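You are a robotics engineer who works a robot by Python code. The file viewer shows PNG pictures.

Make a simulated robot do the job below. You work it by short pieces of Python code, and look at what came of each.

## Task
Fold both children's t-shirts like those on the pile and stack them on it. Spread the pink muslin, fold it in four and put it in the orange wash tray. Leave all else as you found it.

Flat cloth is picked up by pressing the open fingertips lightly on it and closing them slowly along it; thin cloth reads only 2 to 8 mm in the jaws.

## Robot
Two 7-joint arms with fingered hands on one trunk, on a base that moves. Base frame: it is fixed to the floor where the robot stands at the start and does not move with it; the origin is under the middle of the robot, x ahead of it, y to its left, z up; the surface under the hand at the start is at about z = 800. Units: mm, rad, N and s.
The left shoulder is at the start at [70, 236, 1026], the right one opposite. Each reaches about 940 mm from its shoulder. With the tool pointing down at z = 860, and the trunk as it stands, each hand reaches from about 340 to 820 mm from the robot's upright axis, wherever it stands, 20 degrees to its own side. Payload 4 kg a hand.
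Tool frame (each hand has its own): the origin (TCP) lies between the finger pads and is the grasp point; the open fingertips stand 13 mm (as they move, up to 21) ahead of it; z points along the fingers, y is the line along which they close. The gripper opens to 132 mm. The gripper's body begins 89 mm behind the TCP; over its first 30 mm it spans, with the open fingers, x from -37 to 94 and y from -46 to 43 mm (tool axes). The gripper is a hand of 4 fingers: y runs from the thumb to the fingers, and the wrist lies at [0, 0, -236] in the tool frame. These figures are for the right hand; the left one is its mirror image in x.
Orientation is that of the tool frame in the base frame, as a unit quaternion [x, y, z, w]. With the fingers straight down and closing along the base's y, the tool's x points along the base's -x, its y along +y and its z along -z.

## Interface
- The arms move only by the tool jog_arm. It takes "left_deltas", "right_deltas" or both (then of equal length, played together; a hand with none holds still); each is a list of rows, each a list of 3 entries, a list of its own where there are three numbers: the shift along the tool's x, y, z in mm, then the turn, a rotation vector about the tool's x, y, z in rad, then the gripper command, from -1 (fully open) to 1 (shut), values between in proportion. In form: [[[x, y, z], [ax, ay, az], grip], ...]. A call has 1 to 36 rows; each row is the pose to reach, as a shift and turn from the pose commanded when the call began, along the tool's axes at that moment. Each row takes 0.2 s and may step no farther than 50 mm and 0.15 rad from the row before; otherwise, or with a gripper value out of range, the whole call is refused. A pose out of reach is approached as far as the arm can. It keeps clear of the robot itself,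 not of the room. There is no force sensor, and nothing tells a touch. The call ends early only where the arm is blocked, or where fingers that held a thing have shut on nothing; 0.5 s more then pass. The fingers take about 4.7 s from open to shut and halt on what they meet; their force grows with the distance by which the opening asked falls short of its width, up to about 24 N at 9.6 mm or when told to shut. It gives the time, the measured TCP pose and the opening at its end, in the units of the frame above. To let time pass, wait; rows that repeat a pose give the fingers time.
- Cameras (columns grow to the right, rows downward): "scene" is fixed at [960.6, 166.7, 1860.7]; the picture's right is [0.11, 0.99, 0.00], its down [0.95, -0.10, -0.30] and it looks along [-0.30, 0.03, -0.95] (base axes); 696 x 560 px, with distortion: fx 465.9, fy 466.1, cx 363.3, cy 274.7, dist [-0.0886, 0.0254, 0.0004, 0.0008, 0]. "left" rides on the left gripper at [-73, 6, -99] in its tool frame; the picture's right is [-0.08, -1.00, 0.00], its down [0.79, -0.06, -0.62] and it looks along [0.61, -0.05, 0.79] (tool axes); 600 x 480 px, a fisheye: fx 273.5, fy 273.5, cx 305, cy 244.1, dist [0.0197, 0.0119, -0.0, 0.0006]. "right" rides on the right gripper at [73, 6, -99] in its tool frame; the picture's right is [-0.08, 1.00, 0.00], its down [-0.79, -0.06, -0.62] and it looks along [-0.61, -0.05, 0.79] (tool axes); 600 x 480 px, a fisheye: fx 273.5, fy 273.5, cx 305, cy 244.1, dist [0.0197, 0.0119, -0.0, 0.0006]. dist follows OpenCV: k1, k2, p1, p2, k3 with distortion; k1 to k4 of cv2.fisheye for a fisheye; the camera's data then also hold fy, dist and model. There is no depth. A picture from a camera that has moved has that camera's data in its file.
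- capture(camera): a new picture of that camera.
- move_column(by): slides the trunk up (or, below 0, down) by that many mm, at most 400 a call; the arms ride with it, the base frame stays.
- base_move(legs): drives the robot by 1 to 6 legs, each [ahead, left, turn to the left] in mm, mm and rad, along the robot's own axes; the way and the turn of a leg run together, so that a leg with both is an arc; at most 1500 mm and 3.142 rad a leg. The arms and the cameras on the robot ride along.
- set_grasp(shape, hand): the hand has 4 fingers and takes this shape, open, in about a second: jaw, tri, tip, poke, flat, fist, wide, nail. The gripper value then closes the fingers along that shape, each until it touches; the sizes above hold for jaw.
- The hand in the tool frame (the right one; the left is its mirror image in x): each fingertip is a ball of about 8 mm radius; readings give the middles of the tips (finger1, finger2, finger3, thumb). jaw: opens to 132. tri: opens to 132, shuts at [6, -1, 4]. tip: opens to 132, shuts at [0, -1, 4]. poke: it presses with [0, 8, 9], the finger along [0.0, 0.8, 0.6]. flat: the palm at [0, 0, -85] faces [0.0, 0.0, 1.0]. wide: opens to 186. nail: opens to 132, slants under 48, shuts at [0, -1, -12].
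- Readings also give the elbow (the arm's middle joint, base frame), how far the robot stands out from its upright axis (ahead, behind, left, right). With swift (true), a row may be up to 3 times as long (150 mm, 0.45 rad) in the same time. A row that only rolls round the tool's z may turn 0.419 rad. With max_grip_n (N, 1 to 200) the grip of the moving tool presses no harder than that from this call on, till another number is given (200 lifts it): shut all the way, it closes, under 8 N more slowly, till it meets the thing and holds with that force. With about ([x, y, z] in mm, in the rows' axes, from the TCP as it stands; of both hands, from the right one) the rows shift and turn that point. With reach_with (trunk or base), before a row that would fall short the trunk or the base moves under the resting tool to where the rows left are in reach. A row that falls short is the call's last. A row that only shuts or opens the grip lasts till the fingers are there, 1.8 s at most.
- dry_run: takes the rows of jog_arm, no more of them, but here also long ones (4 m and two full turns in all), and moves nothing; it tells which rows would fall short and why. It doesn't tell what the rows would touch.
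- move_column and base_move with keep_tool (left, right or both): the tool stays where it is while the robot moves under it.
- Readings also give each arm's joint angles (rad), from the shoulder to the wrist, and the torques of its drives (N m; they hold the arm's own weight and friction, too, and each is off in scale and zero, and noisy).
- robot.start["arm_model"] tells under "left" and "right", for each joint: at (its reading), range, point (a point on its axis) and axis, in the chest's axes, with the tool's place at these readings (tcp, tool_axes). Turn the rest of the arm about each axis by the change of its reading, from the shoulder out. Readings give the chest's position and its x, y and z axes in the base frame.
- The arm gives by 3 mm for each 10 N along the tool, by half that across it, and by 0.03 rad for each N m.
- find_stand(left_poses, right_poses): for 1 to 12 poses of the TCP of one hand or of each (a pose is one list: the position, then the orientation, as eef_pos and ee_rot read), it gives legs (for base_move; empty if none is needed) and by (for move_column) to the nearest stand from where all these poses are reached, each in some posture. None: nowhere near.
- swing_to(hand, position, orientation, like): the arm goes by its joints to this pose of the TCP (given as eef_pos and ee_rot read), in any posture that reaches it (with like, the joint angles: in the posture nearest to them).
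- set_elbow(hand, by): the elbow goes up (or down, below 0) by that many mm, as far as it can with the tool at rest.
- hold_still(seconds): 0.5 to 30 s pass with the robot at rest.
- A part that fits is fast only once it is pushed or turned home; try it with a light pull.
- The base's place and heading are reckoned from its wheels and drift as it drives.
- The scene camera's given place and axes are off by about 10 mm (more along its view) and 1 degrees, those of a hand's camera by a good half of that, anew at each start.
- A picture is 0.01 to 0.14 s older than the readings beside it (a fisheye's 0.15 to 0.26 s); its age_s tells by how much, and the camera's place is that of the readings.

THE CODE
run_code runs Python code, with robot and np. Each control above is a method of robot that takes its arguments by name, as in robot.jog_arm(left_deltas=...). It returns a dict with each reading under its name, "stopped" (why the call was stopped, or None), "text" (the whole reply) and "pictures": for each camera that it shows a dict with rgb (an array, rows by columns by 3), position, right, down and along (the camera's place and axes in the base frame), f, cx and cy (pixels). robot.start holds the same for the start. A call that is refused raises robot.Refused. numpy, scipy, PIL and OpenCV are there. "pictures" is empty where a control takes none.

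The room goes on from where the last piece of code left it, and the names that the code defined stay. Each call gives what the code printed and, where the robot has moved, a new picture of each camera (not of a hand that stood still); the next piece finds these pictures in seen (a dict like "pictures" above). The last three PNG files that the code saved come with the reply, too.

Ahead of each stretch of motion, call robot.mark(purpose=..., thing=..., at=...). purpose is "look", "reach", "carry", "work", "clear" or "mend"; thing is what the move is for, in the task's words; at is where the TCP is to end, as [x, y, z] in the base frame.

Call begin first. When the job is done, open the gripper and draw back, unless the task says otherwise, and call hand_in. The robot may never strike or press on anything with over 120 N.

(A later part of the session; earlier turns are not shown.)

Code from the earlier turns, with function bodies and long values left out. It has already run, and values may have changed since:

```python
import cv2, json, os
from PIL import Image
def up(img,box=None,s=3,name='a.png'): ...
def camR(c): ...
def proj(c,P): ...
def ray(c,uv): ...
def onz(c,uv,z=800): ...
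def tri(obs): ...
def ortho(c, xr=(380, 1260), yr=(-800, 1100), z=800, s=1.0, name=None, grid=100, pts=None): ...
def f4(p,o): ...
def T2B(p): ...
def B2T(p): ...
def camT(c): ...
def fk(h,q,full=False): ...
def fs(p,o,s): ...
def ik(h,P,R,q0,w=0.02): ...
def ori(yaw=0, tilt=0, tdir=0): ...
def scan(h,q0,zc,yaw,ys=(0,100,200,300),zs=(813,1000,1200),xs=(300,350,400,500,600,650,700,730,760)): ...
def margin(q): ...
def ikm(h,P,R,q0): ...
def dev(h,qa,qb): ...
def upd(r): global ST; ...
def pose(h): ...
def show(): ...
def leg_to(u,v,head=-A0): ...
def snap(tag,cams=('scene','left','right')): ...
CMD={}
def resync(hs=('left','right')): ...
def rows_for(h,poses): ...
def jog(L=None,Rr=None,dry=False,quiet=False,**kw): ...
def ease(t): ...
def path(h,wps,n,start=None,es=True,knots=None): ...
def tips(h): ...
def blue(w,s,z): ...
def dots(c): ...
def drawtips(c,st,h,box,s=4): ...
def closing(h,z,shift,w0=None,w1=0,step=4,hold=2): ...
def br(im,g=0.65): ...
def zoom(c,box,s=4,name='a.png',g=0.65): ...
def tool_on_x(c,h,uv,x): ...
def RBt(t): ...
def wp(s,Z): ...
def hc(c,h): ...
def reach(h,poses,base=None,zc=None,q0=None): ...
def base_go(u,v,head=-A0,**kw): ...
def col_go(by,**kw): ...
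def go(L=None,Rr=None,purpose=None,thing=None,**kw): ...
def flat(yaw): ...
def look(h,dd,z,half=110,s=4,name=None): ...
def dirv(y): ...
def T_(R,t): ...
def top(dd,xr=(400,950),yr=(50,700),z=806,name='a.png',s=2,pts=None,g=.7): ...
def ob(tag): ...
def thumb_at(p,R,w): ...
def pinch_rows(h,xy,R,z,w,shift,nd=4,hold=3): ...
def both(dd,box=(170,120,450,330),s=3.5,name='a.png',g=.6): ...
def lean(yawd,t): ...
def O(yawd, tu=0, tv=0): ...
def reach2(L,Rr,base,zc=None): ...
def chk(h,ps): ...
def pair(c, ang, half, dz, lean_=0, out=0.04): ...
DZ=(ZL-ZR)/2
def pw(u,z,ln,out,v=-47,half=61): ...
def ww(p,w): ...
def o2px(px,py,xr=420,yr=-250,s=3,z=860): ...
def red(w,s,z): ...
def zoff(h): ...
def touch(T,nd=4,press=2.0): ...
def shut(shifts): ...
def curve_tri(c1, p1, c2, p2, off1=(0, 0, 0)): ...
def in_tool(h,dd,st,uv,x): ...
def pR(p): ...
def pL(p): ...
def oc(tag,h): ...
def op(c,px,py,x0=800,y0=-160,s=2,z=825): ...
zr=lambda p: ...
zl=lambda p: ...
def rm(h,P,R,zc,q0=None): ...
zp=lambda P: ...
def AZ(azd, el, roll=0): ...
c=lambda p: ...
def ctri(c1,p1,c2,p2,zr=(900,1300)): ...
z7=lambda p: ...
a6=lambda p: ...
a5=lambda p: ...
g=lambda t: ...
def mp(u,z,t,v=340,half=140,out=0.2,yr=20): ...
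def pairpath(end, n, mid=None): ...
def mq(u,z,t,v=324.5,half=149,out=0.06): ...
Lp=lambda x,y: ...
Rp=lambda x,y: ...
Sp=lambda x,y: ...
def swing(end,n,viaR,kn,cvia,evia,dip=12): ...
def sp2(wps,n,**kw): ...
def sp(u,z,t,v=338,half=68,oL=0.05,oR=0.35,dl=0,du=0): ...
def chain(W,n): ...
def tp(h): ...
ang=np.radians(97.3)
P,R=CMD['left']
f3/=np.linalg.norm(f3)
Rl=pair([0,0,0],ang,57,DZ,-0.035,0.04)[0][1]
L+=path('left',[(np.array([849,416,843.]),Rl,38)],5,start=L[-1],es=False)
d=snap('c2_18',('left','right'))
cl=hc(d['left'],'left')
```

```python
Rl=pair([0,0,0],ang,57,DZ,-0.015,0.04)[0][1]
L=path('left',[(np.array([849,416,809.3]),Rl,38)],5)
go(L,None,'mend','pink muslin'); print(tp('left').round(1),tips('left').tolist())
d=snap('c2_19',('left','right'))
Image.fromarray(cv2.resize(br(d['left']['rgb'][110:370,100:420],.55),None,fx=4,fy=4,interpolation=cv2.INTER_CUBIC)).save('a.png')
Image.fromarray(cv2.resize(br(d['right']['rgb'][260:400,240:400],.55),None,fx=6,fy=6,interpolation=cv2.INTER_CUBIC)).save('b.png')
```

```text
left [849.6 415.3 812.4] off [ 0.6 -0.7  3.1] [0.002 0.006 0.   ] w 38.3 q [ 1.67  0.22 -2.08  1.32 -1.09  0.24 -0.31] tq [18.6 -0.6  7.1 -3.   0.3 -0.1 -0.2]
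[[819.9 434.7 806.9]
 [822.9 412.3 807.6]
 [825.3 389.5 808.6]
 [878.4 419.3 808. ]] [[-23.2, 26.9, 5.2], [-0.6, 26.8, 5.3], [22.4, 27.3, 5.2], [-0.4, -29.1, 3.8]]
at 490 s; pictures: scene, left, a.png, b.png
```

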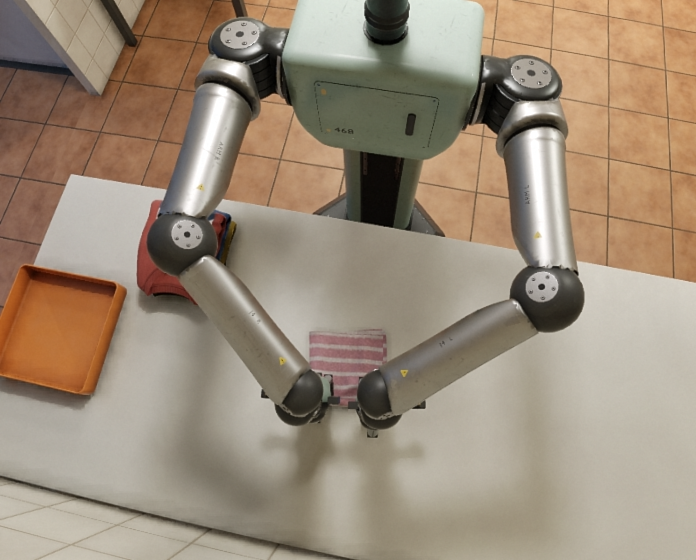

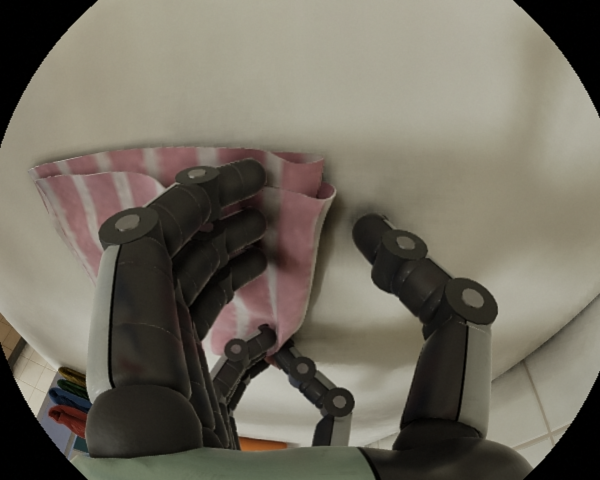

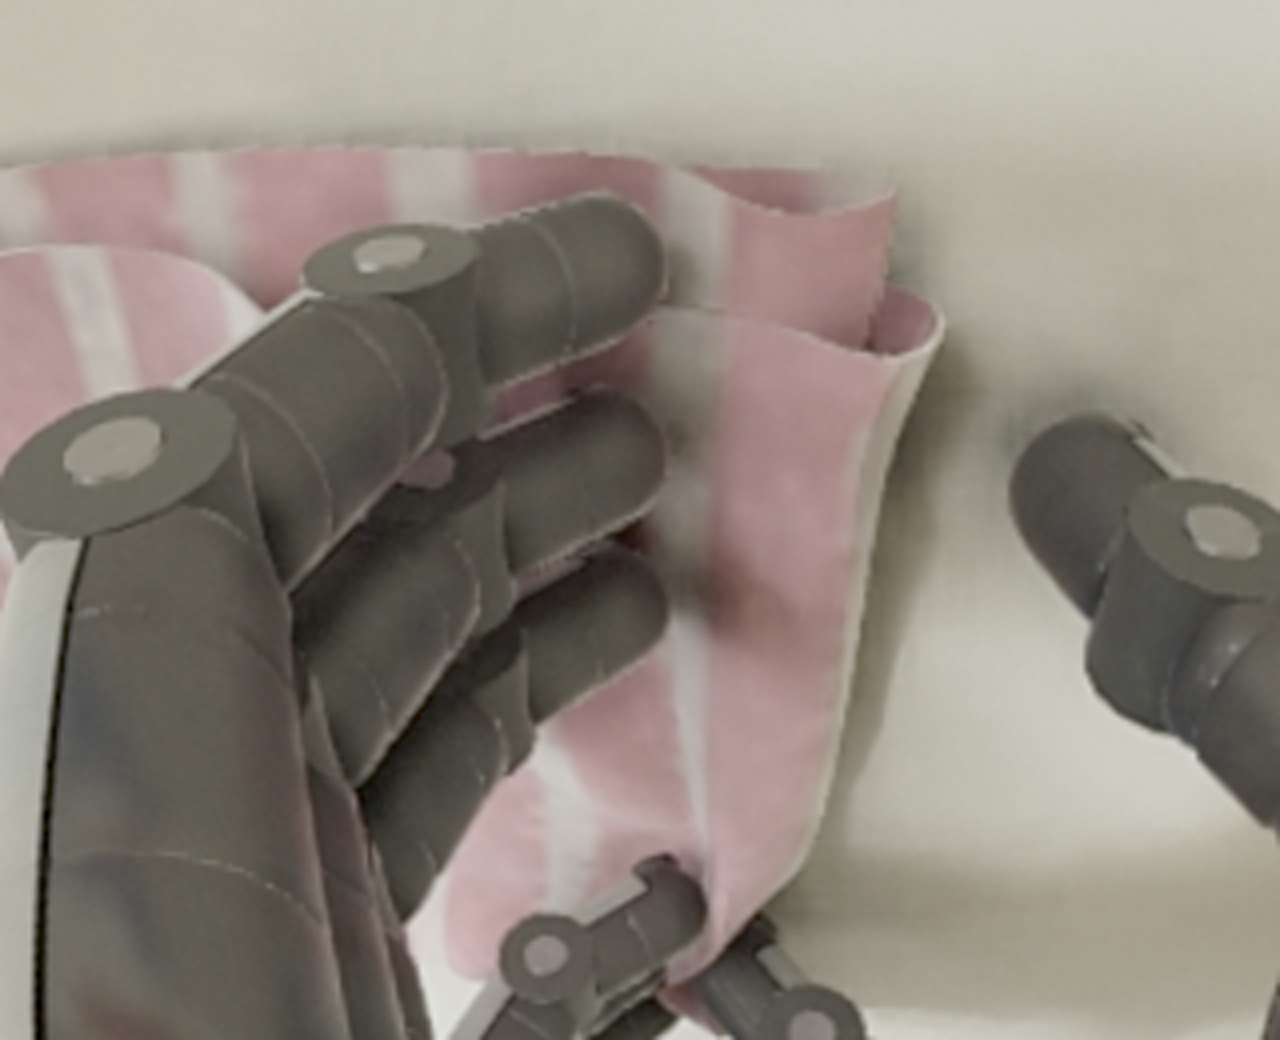

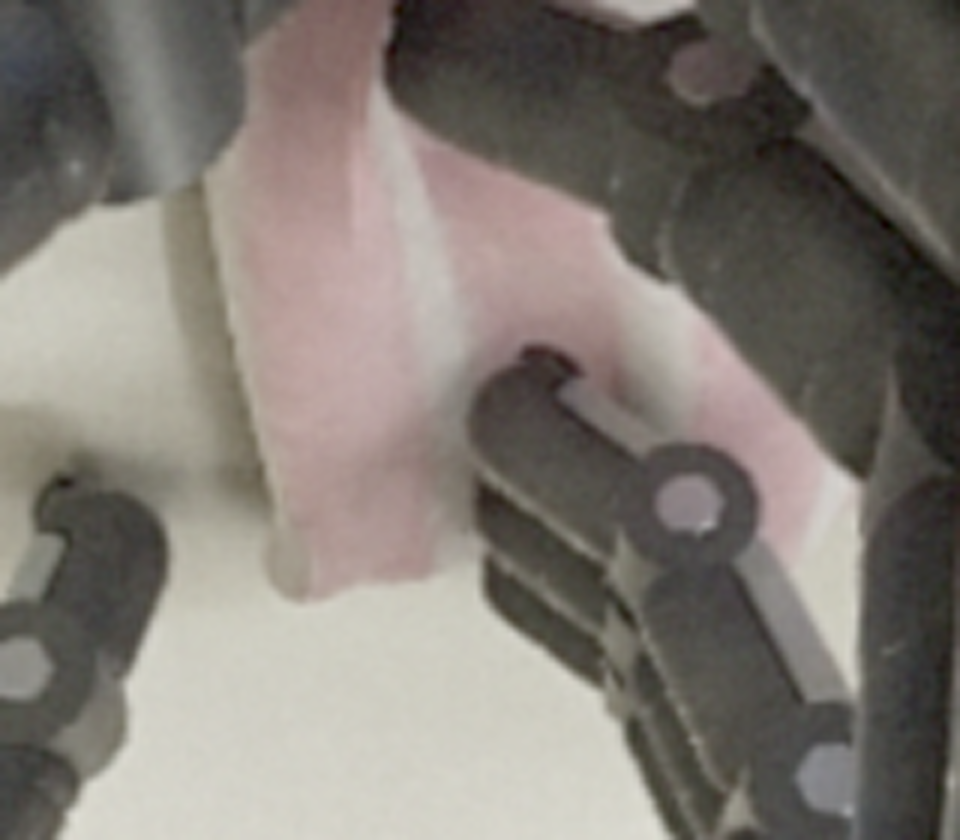

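```python
shut({'left':14}); print(tp('left').round(1))
d=snap('c2_20',('left','right'))
Image.fromarray(cv2.resize(br(d['left']['rgb'][110:370,100:420],.55),None,fx=4,fy=4,interpolation=cv2.INTER_CUBIC)).save('a.png')
Image.fromarray(cv2.resize(br(d['right']['rgb'][260:400,240:400],.55),None,fx=6,fy=6,interpolation=cv2.INTER_CUBIC)).save('b.png')
```

```text
left [836.9 412.7 811.3] off [ 1.8 -1.5  2. ] [-0.     0.003 -0.005] w 6.3 q [ 1.69  0.23 -2.1   1.4  -1.06  0.22 -0.26] tq [17.7  0.2  7.3 -2.  -0.4  0.3 -0.1]
left [[-23.4, 4.8, 2.4], [0.1, 9.8, 4.0], [22.6, 5.3, 3.2], [0.2, -6.0, 0.9]]
[[829.3 435.2 808.1]
 [827.2 411.3 807.5]
 [834.4 389.5 809.1]
 [842.9 413.2 810.3]]
at 493 s; pictures: scene, left, a.png, b.png
```

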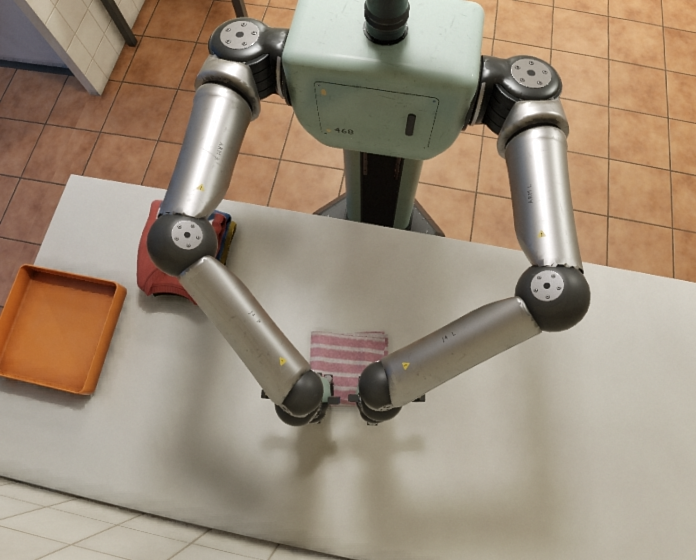

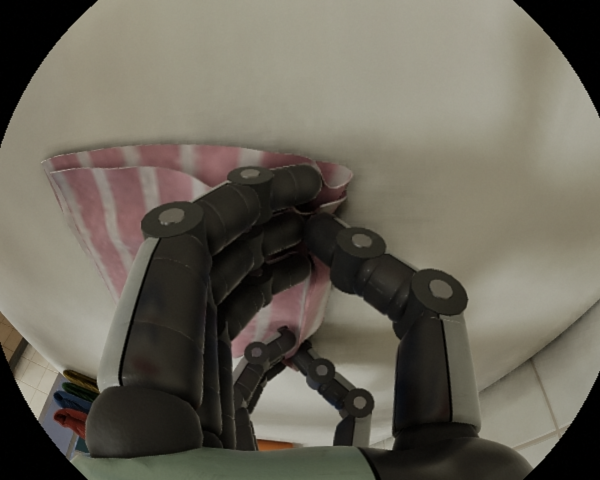

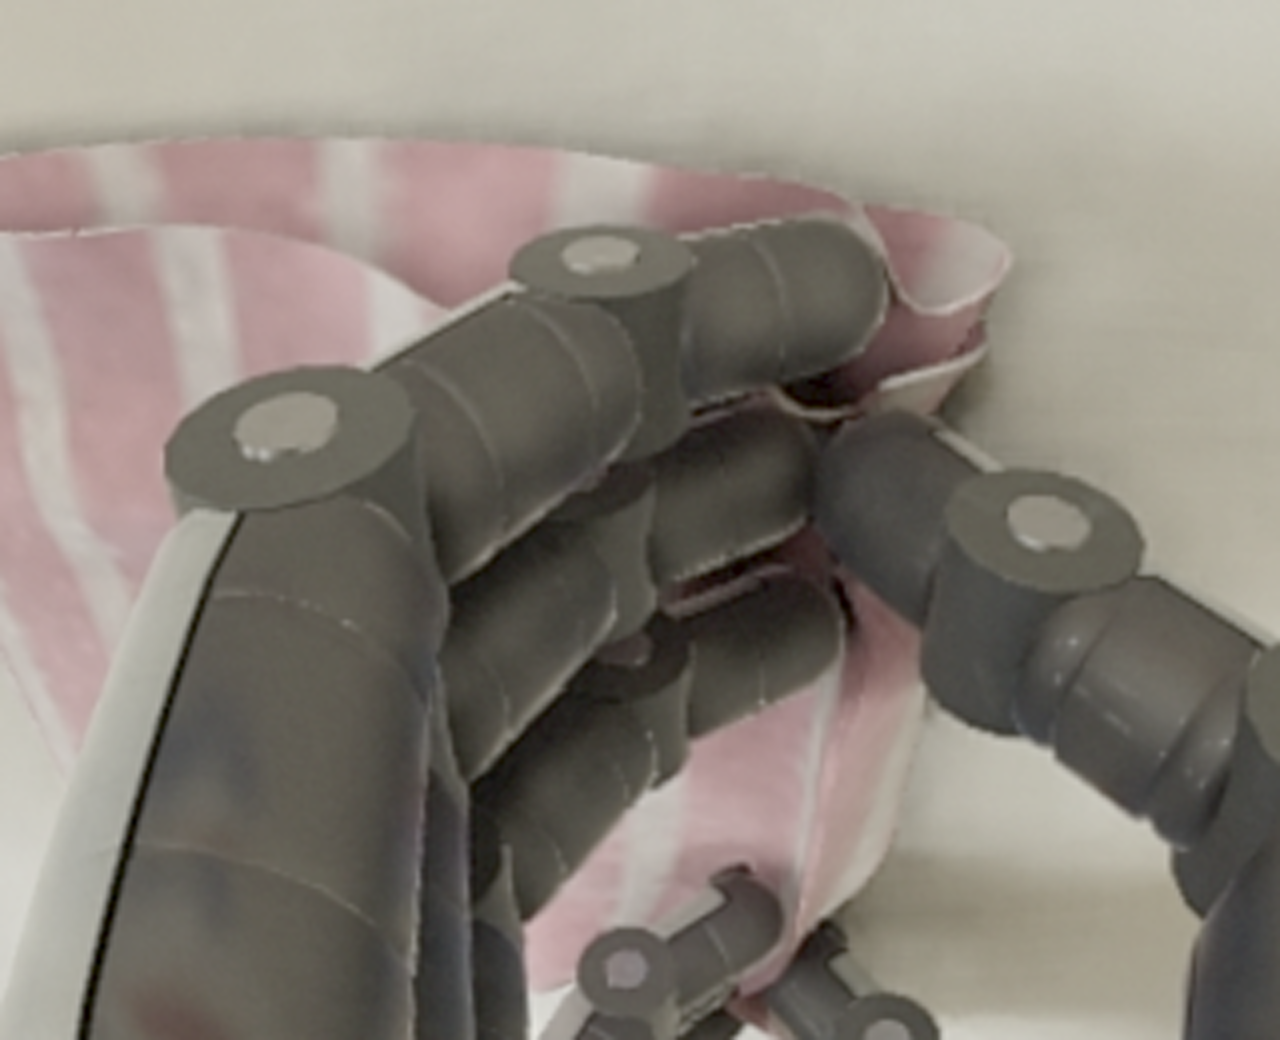

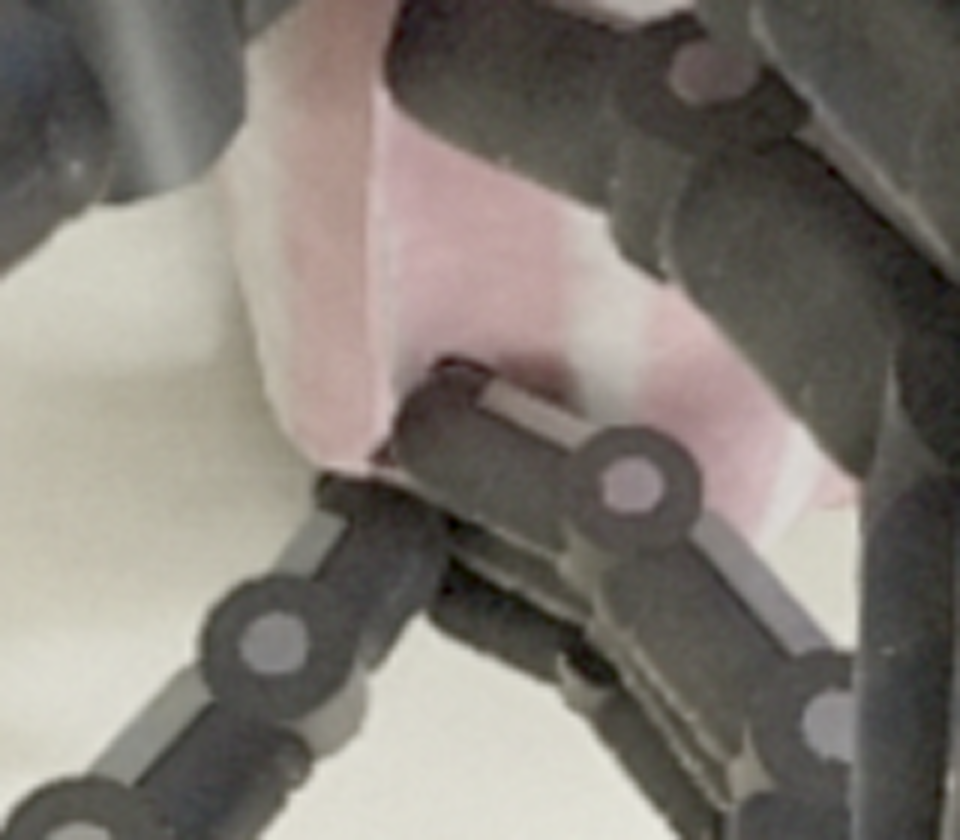

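```python
P,R=CMD['left']; f3=np.array([*R[:2,1],0]); f3/=np.linalg.norm(f3)
L=[(P+[0,0,dz]-f3*w/2,R,w) for w,dz in ((6,3),(12,6),(18,12))]
L+=path('left',[(np.array([842,420,858.]),pair([0,0,0],ang,57,DZ,0,0.07)[0][1],46)],8,start=L[-1],es=False)
PR,RR=CMD['right']
Rr=[(PR,RR,0)]*3+path('right',[(PR+[-8,0,58],pair([0,0,0],ang,57,DZ,0,0.25)[1][1],0)],8)
reach2(L[2::3],Rr[2::3],[261,341])
go(L,Rr,'mend','pink muslin'); print(tips('right').tolist())
d=snap('c2_21')
Image.fromarray(cv2.resize(br(d['left']['rgb'][90:390,60:440],.55),None,fx=3.5,fy=3.5,interpolation=cv2.INTER_CUBIC)).save('a.png')
Image.fromarray(cv2.resize(br(d['right']['rgb'][90:390,200:580],.55),None,fx=3.5,fy=3.5,interpolation=cv2.INTER_CUBIC)).save('b.png')
```

```text
left e0.0 m0.36 j7 -0.3 right e0.0 m0.34 j7 -0.6 gap 122.0
 left e0.0 m0.36 j7 -0.3 right e0.0 m0.38 j7 -0.6 gap 128.0
 left e0.0 m0.37 j7 -0.3 right e0.0 m0.41 j7 -0.6 gap 136.0
left [842.9 418.8 857.6] off [ 0.9 -1.2 -0.4] [ 0.004  0.004 -0.002] w 45.5 q [ 1.77  0.29 -2.05  1.46 -1.1   0.25 -0.26] tq [21.2 -0.6  9.6 -3.3  0.2  0.2 -0.1]
right [843.6 298.2 876.1] off [ 1.  -1.8 -0.4] [-0.002  0.003  0.006] w 1.7 q [ 1.71  0.35 -1.92  1.44 -1.07  0.3  -0.56] tq [22.8 -0.1  8.6 -1.4  0.4  0.3 -0. ]
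[[22.6, 5.1, 3.9], [0.3, 11.1, 5.8], [-22.8, 2.1, 2.4], [0.2, -5.5, 1.5]]
at 497 s; pictures: scene, right, left, a.png, b.png
```

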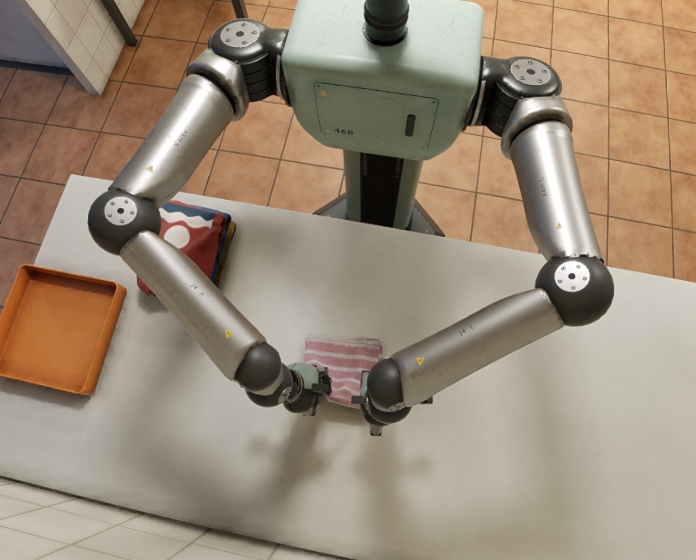

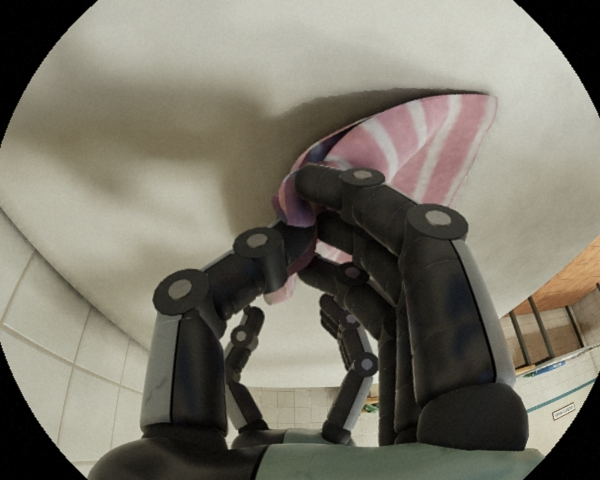

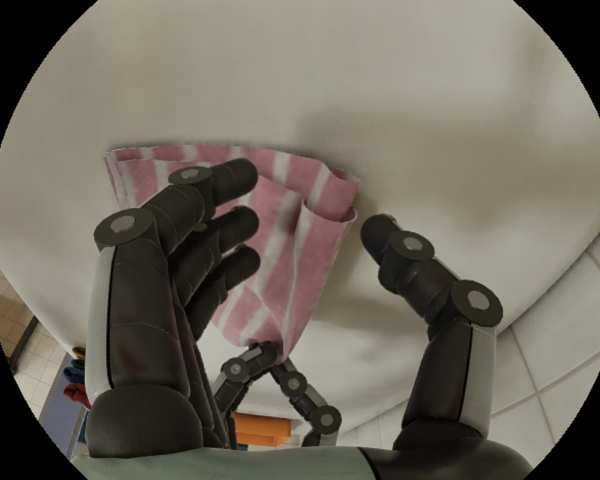

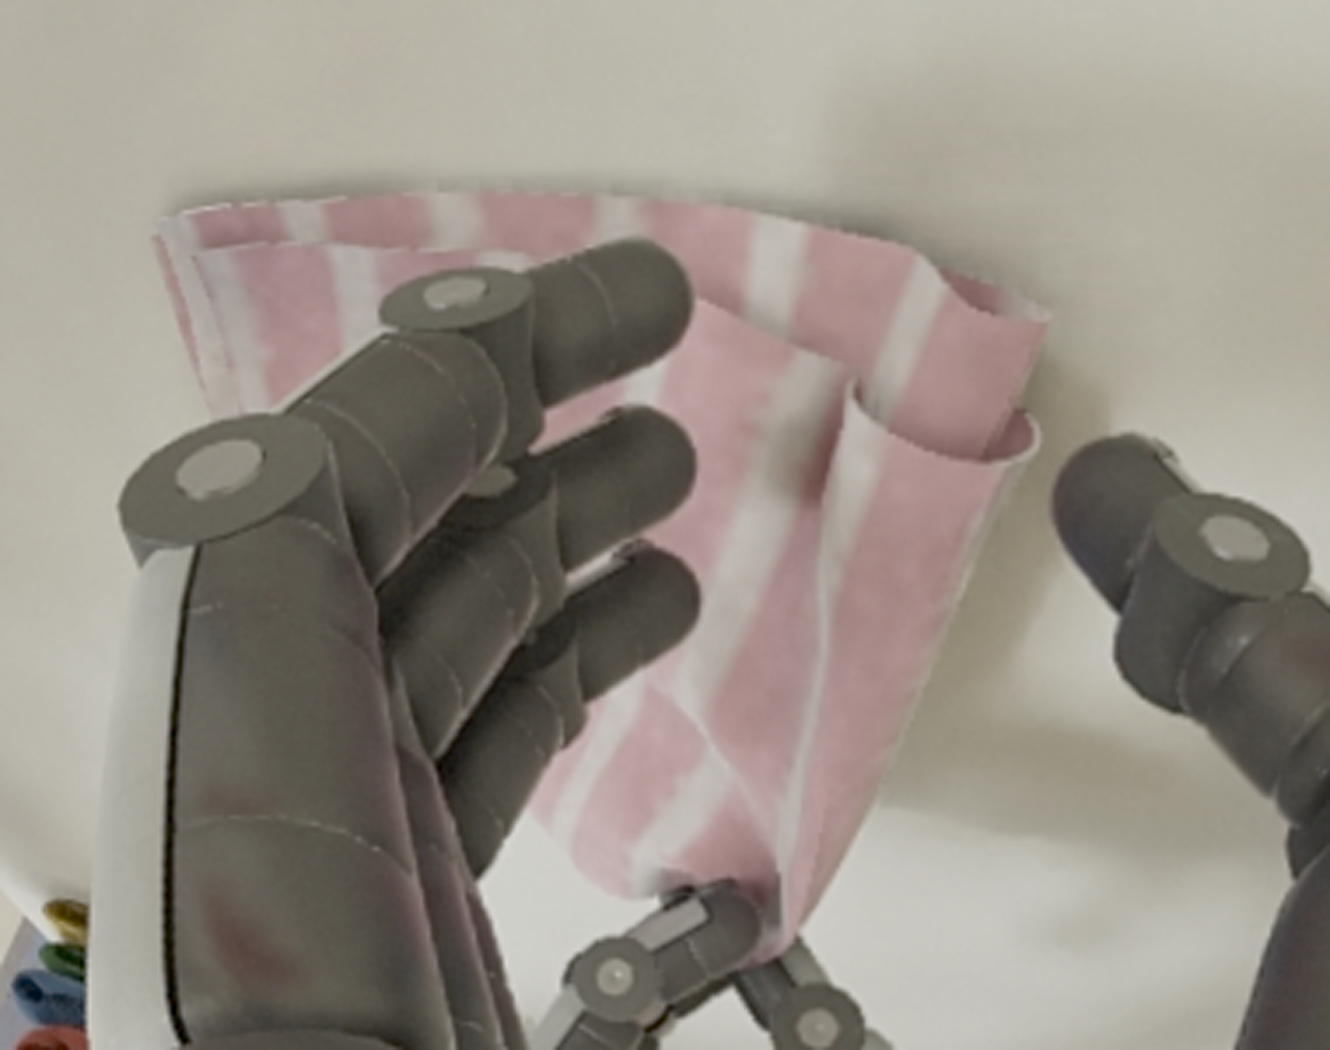

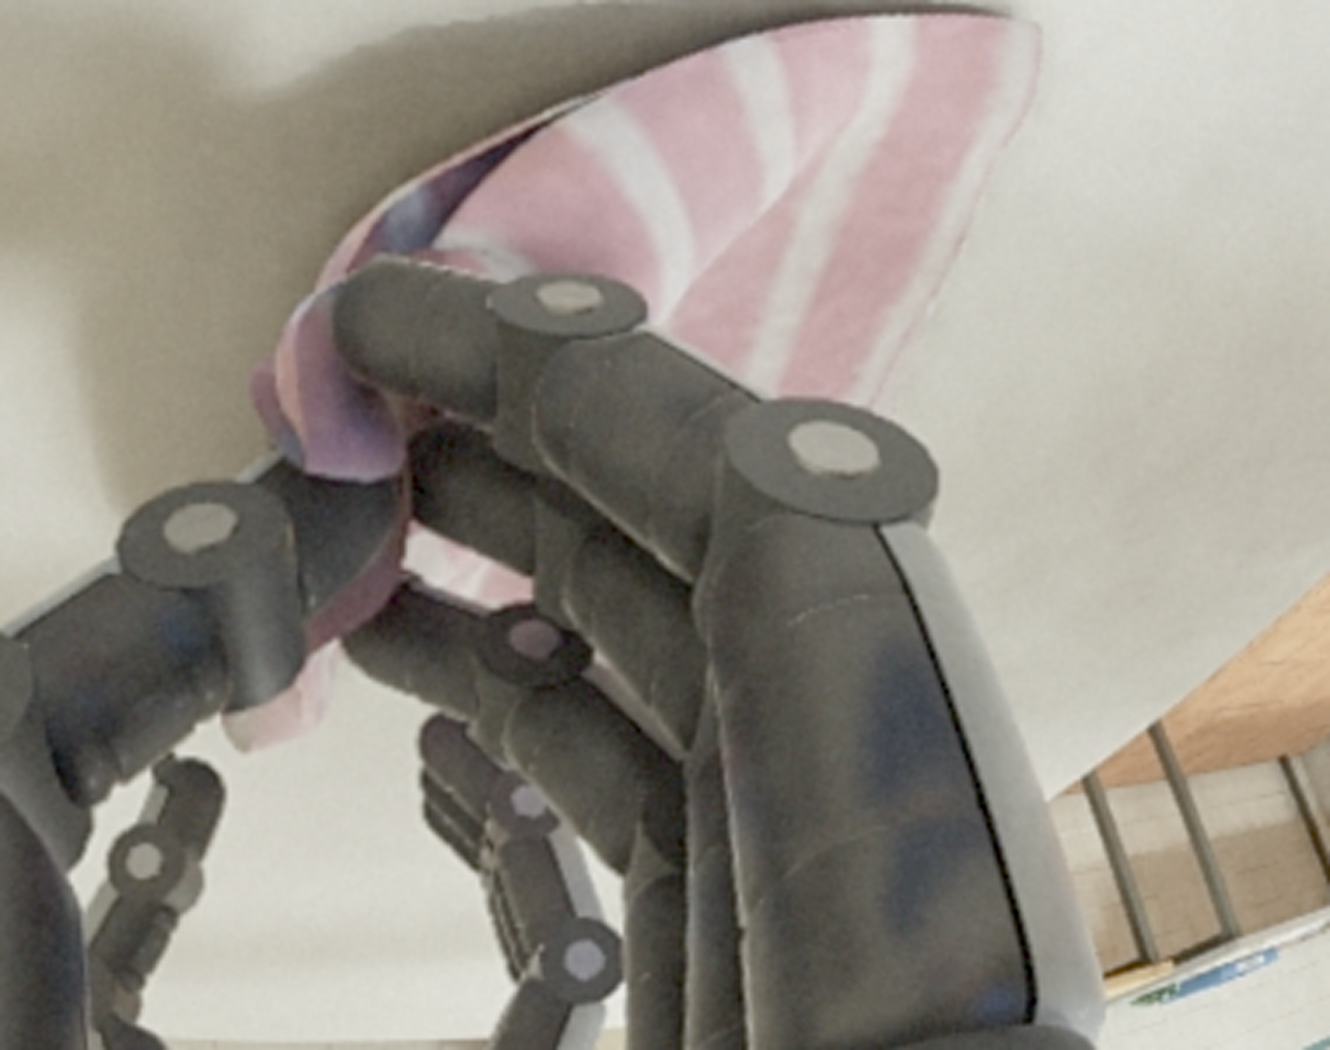

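```python
cl=hc(d['left'],'left'); cr=hc(d['right'],'right'); cr2={**cr,'position':cr['position']-np.array([0,0,7.3])}
Lp=lambda x,y:(60+x/3.5,90+y/3.5); Rp=lambda x,y:(200+x/3.5,90+y/3.5)
print('outer end',tri([(cl,[Lp(1015,462)]),(cr2,[Rp(243,748)])]),tri([(cl,[Lp(1037,440)]),(cr2,[Rp(228,725)])]))
print('top edge',tri([(cl,[Lp(900,440)]),(cr2,[Rp(322,722)])]))
for z in (800,810,820,830): print(z,onz(cl,[Lp(1037,440),Lp(1050,318),Lp(960,600),Lp(890,770),Lp(855,380)],z).round(0).tolist())
zoom(d['right'],(240,250,340,330),12,'b.png',.55)
top(d,xr=(660,920),yr=(240,500),s=4,name='c.png')
print(B2T(pose('left')[0]),tp('left').round(0))
```

```text
outer end (array([865.27404793, 420.41962985, 845.97286456]), [1.2, 1.2]) (array([869.4063224 , 420.57678538, 839.63043027]), [1.1, 1.1])
top edge (array([847.68442208, 417.07551202, 840.54433138]), [0.7, 0.7])
800 [[883.0, 395.0, 800.0], [877.0, 421.0, 800.0], [880.0, 348.0, 800.0], [879.0, 279.0, 800.0], [845.0, 401.0, 800.0]]
810 [[879.0, 401.0, 810.0], [873.0, 426.0, 810.0], [876.0, 358.0, 810.0], [876.0, 293.0, 810.0], [844.0, 407.0, 810.0]]
820 [[875.0, 408.0, 820.0], [870.0, 431.0, 820.0], [873.0, 367.0, 820.0], [873.0, 307.0, 820.0], [842.0, 413.0, 820.0]]
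830 [[872.0, 414.0, 830.0], [867.0, 436.0, 830.0], [869.0, 377.0, 830.0], [869.0, 321.0, 830.0], [841.0, 419.0, 830.0]]
[842.87423195 418.75273028 857.6       ] [[809. 437. 851.]
 [811. 415. 853.]
 [815. 392. 854.]
 [875. 422. 854.]]
at 497 s; pictures: b.png, c.png
```

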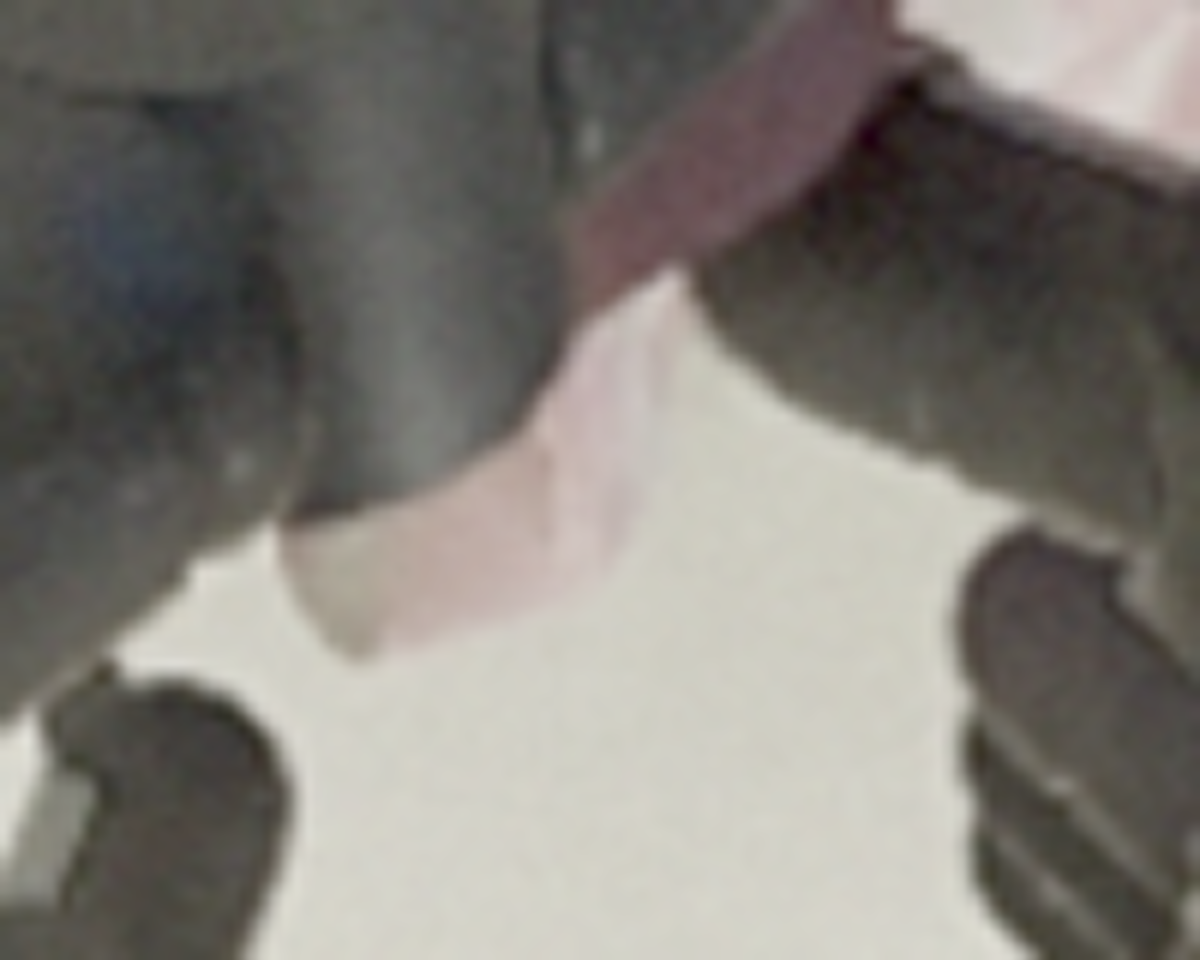

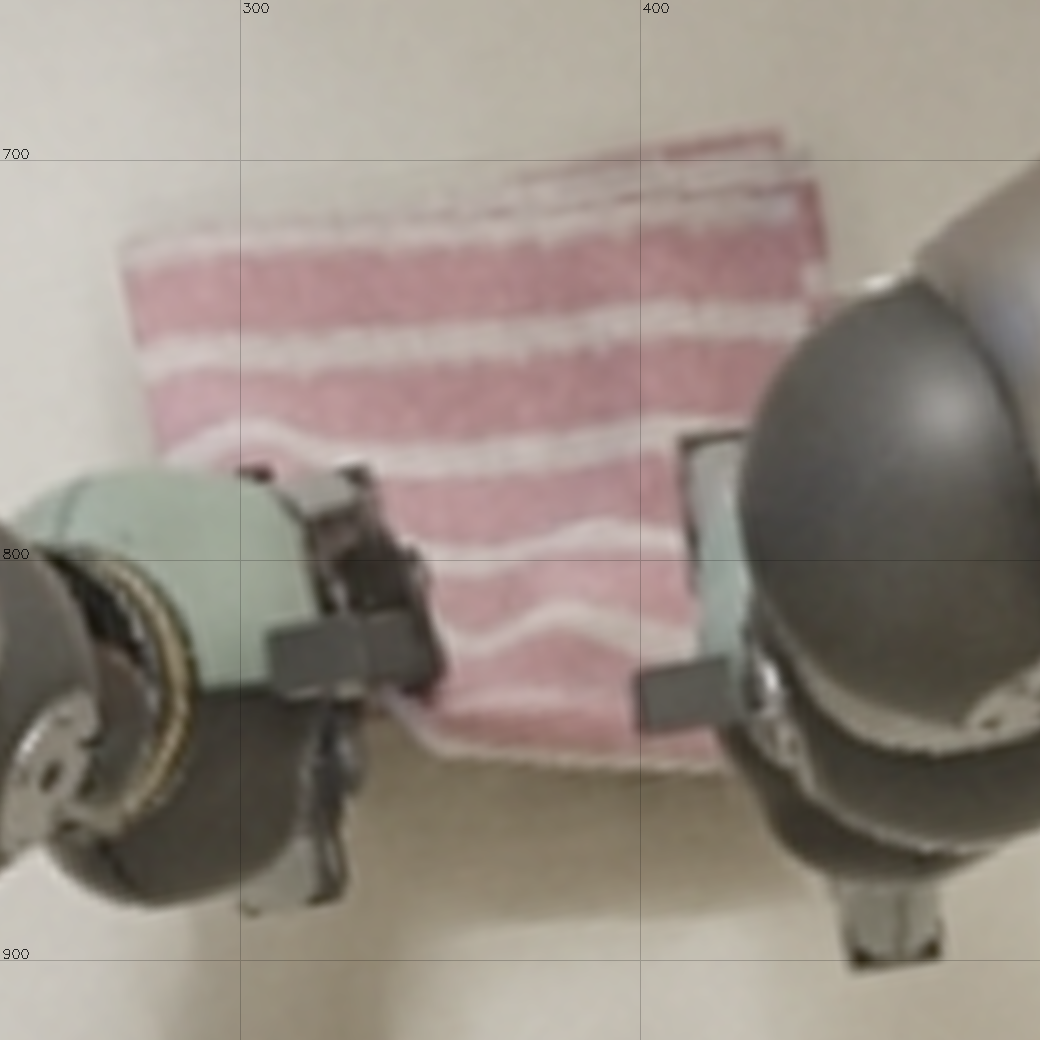

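```python
Rl=O(182,0.03,0.08)
L=path('left',[(np.array([853,407,853.]),Rl,47),(np.array([853,404,832.]),Rl,47)],6)
go(L,None,'reach','pink muslin'); print(tp('left').round(1))
d=snap('c2_22',('left','right'))
Image.fromarray(cv2.resize(br(d['left']['rgb'][90:390,60:440],.55),None,fx=3,fy=3,interpolation=cv2.INTER_CUBIC)).save('a.png')
zoom(d['right'],(210,230,380,370),7,'b.png',.55)
```

```text
left [854.6 403.1 832.2] off [ 1.6 -0.9  0.2] [-0.002 -0.     0.003] w 45.5 q [ 1.71  0.22 -2.08  1.32 -1.07  0.31 -0.39] tq [21.5  0.2  9.2 -3.   0.1  0.3 -0.1]
[[822.7 424.6 826.6]
 [822.8 402.2 828.4]
 [824.6 378.9 830.3]
 [886.9 403.3 827.6]]
at 499 s; pictures: scene, left, a.png, b.png
```

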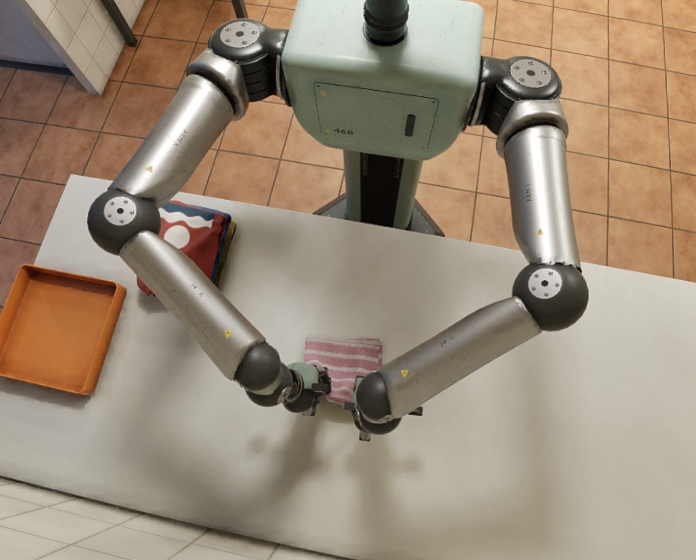

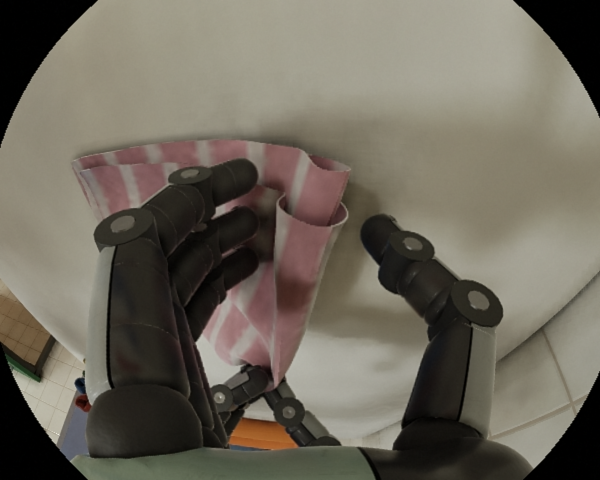

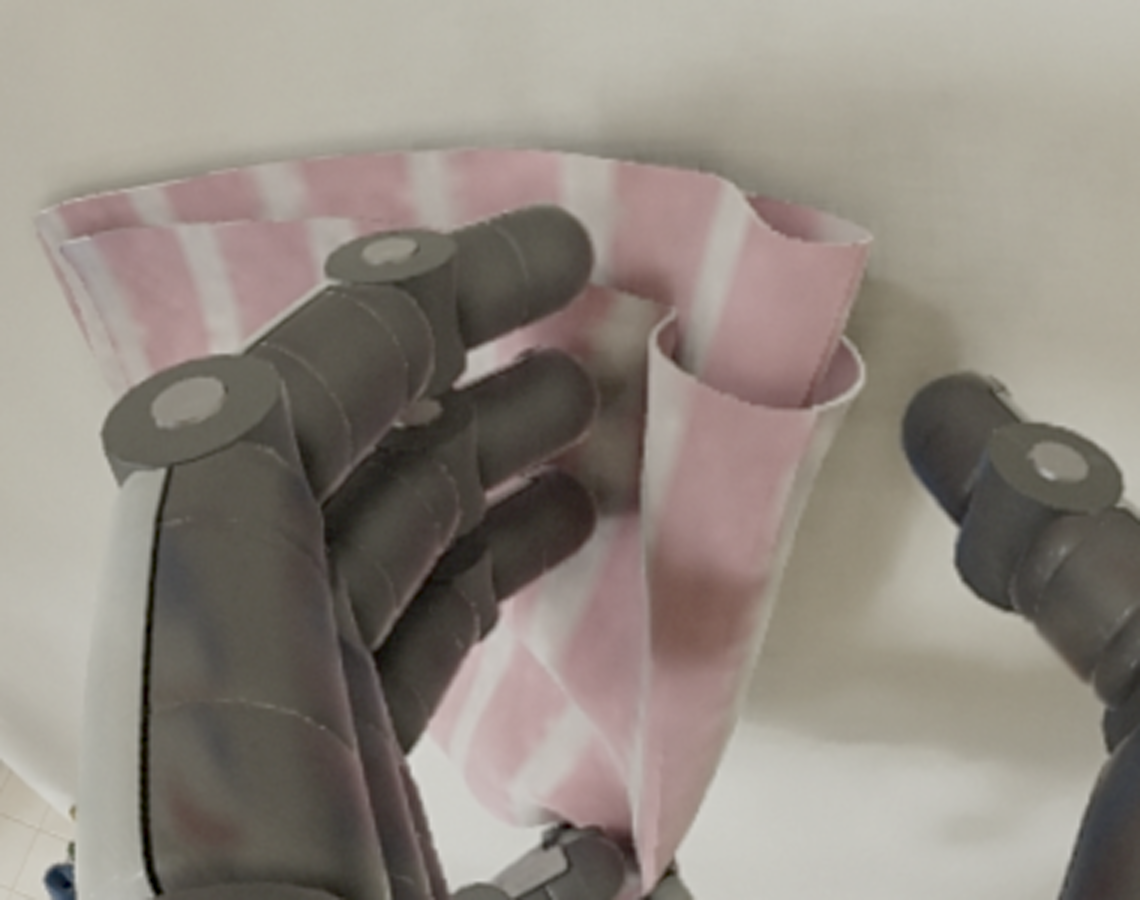

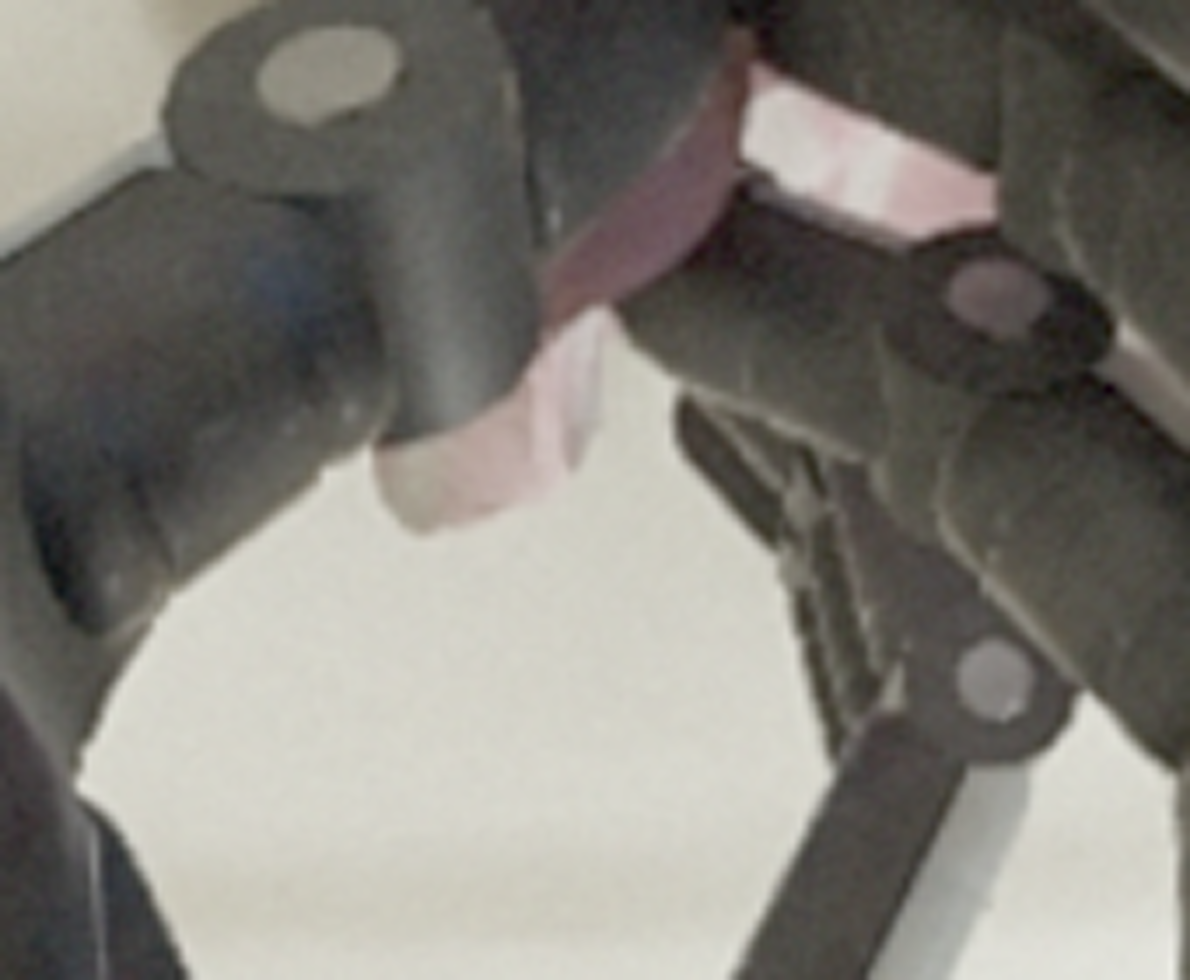

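```python
cl22=hc(d['left'],'left'); L2=lambda x,y:(60+x/3,90+y/3)
print('inner end',tri([(cl,[Lp(1050,318)]),(cl22,[L2(872,238)])]))
print('inner enters outer',tri([(cl,[Lp(985,455)]),(cl22,[L2(810,402)])]))
print('inner stripe',tri([(cl,[Lp(928,260)]),(cl22,[L2(737,188)])]))
print('outer end',tri([(cl,[Lp(1037,440)]),(cl22,[L2(862,375)])]))
print('outer knee',tri([(cl,[Lp(850,385)]),(cl22,[L2(655,335)])]))
print('outer foot',tri([(cl,[Lp(855,365)]),(cl22,[L2(675,310)])]))
print('near corner',tri([(cl,[Lp(192,255)]),(cl22,[L2(62,242)])]))
for z in (815,825,835): print(z,onz(cl22,[L2(872,238),L2(810,402),L2(862,375),L2(830,345)],z).round(0).tolist())
```

```text
inner end (array([868.63036677, 433.19670073, 824.38172928]), [0.0, 0.0])
inner enters outer (array([862.63023159, 413.83909117, 836.85466939]), [0.6, 0.6])
inner stripe (array([849.5508461 , 434.40158497, 815.80377468]), [0.2, 0.2])
outer end (array([868.82089804, 419.59216364, 837.93263499]), [0.0, 0.0])
outer knee (array([840.52839115, 419.22311664, 832.76106616]), [0.6, 0.6])
outer foot (array([842.24097997, 413.74678331, 817.4471312 ]), [0.5, 0.5])
near corner (array([717.83060422, 414.9832731 , 811.00498577]), [0.4, 0.4])
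815 [[871.0, 429.0, 815.0], [867.0, 396.0, 815.0], [874.0, 403.0, 815.0], [868.0, 408.0, 815.0]]
825 [[869.0, 434.0, 825.0], [865.0, 404.0, 825.0], [872.0, 410.0, 825.0], [866.0, 415.0, 825.0]]
835 [[866.0, 438.0, 835.0], [863.0, 412.0, 835.0], [870.0, 417.0, 835.0], [864.0, 422.0, 835.0]]
at 499 s; pictures: none, as the robot has not moved
```

```python
L=[(np.array([u,403.,z]),Rl,w) for u,z,w in ((853,827,47),(852.5,823,45),(850,822.5,40),(847.5,822.5,35),(845,822.5,30),(843,823.5,25),(842.5,825,20),(842.5,826.5,15),(843,828,10),(843.5,829,5),(844,829.5,0),(844,829.5,0),(844,829.5,0),(844,829.5,0))]
go(L,None,'work','pink muslin'); print(tp('left').round(1),tips('left').tolist())
d=snap('c2_23',('left','right'))
Image.fromarray(cv2.resize(br(d['left']['rgb'][90:390,60:440],.55),None,fx=3,fy=3,interpolation=cv2.INTER_CUBIC)).save('a.png')
zoom(d['right'],(210,230,380,370),7,'b.png',.55)
```

```text
left [845.3 402.2 829.4] off [ 1.3 -0.8 -0.1] [-0.001  0.001  0.002] w 0.0 q [ 1.71  0.23 -2.07  1.36 -1.07  0.28 -0.37] tq [21.4 -0.   8.7 -3.2  0.1  0.1 -0.1]
[[847.9 424.7 825.6]
 [834.6 401.2 821. ]
 [844.8 379.9 827.6]
 [852.8 401.9 825.1]] [[-22.7, -3.5, 1.9], [-0.1, 10.4, 8.8], [22.0, 1.2, 3.6], [0.2, -7.6, 4.1]]
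at 503 s; pictures: scene, left, a.png, b.png
```

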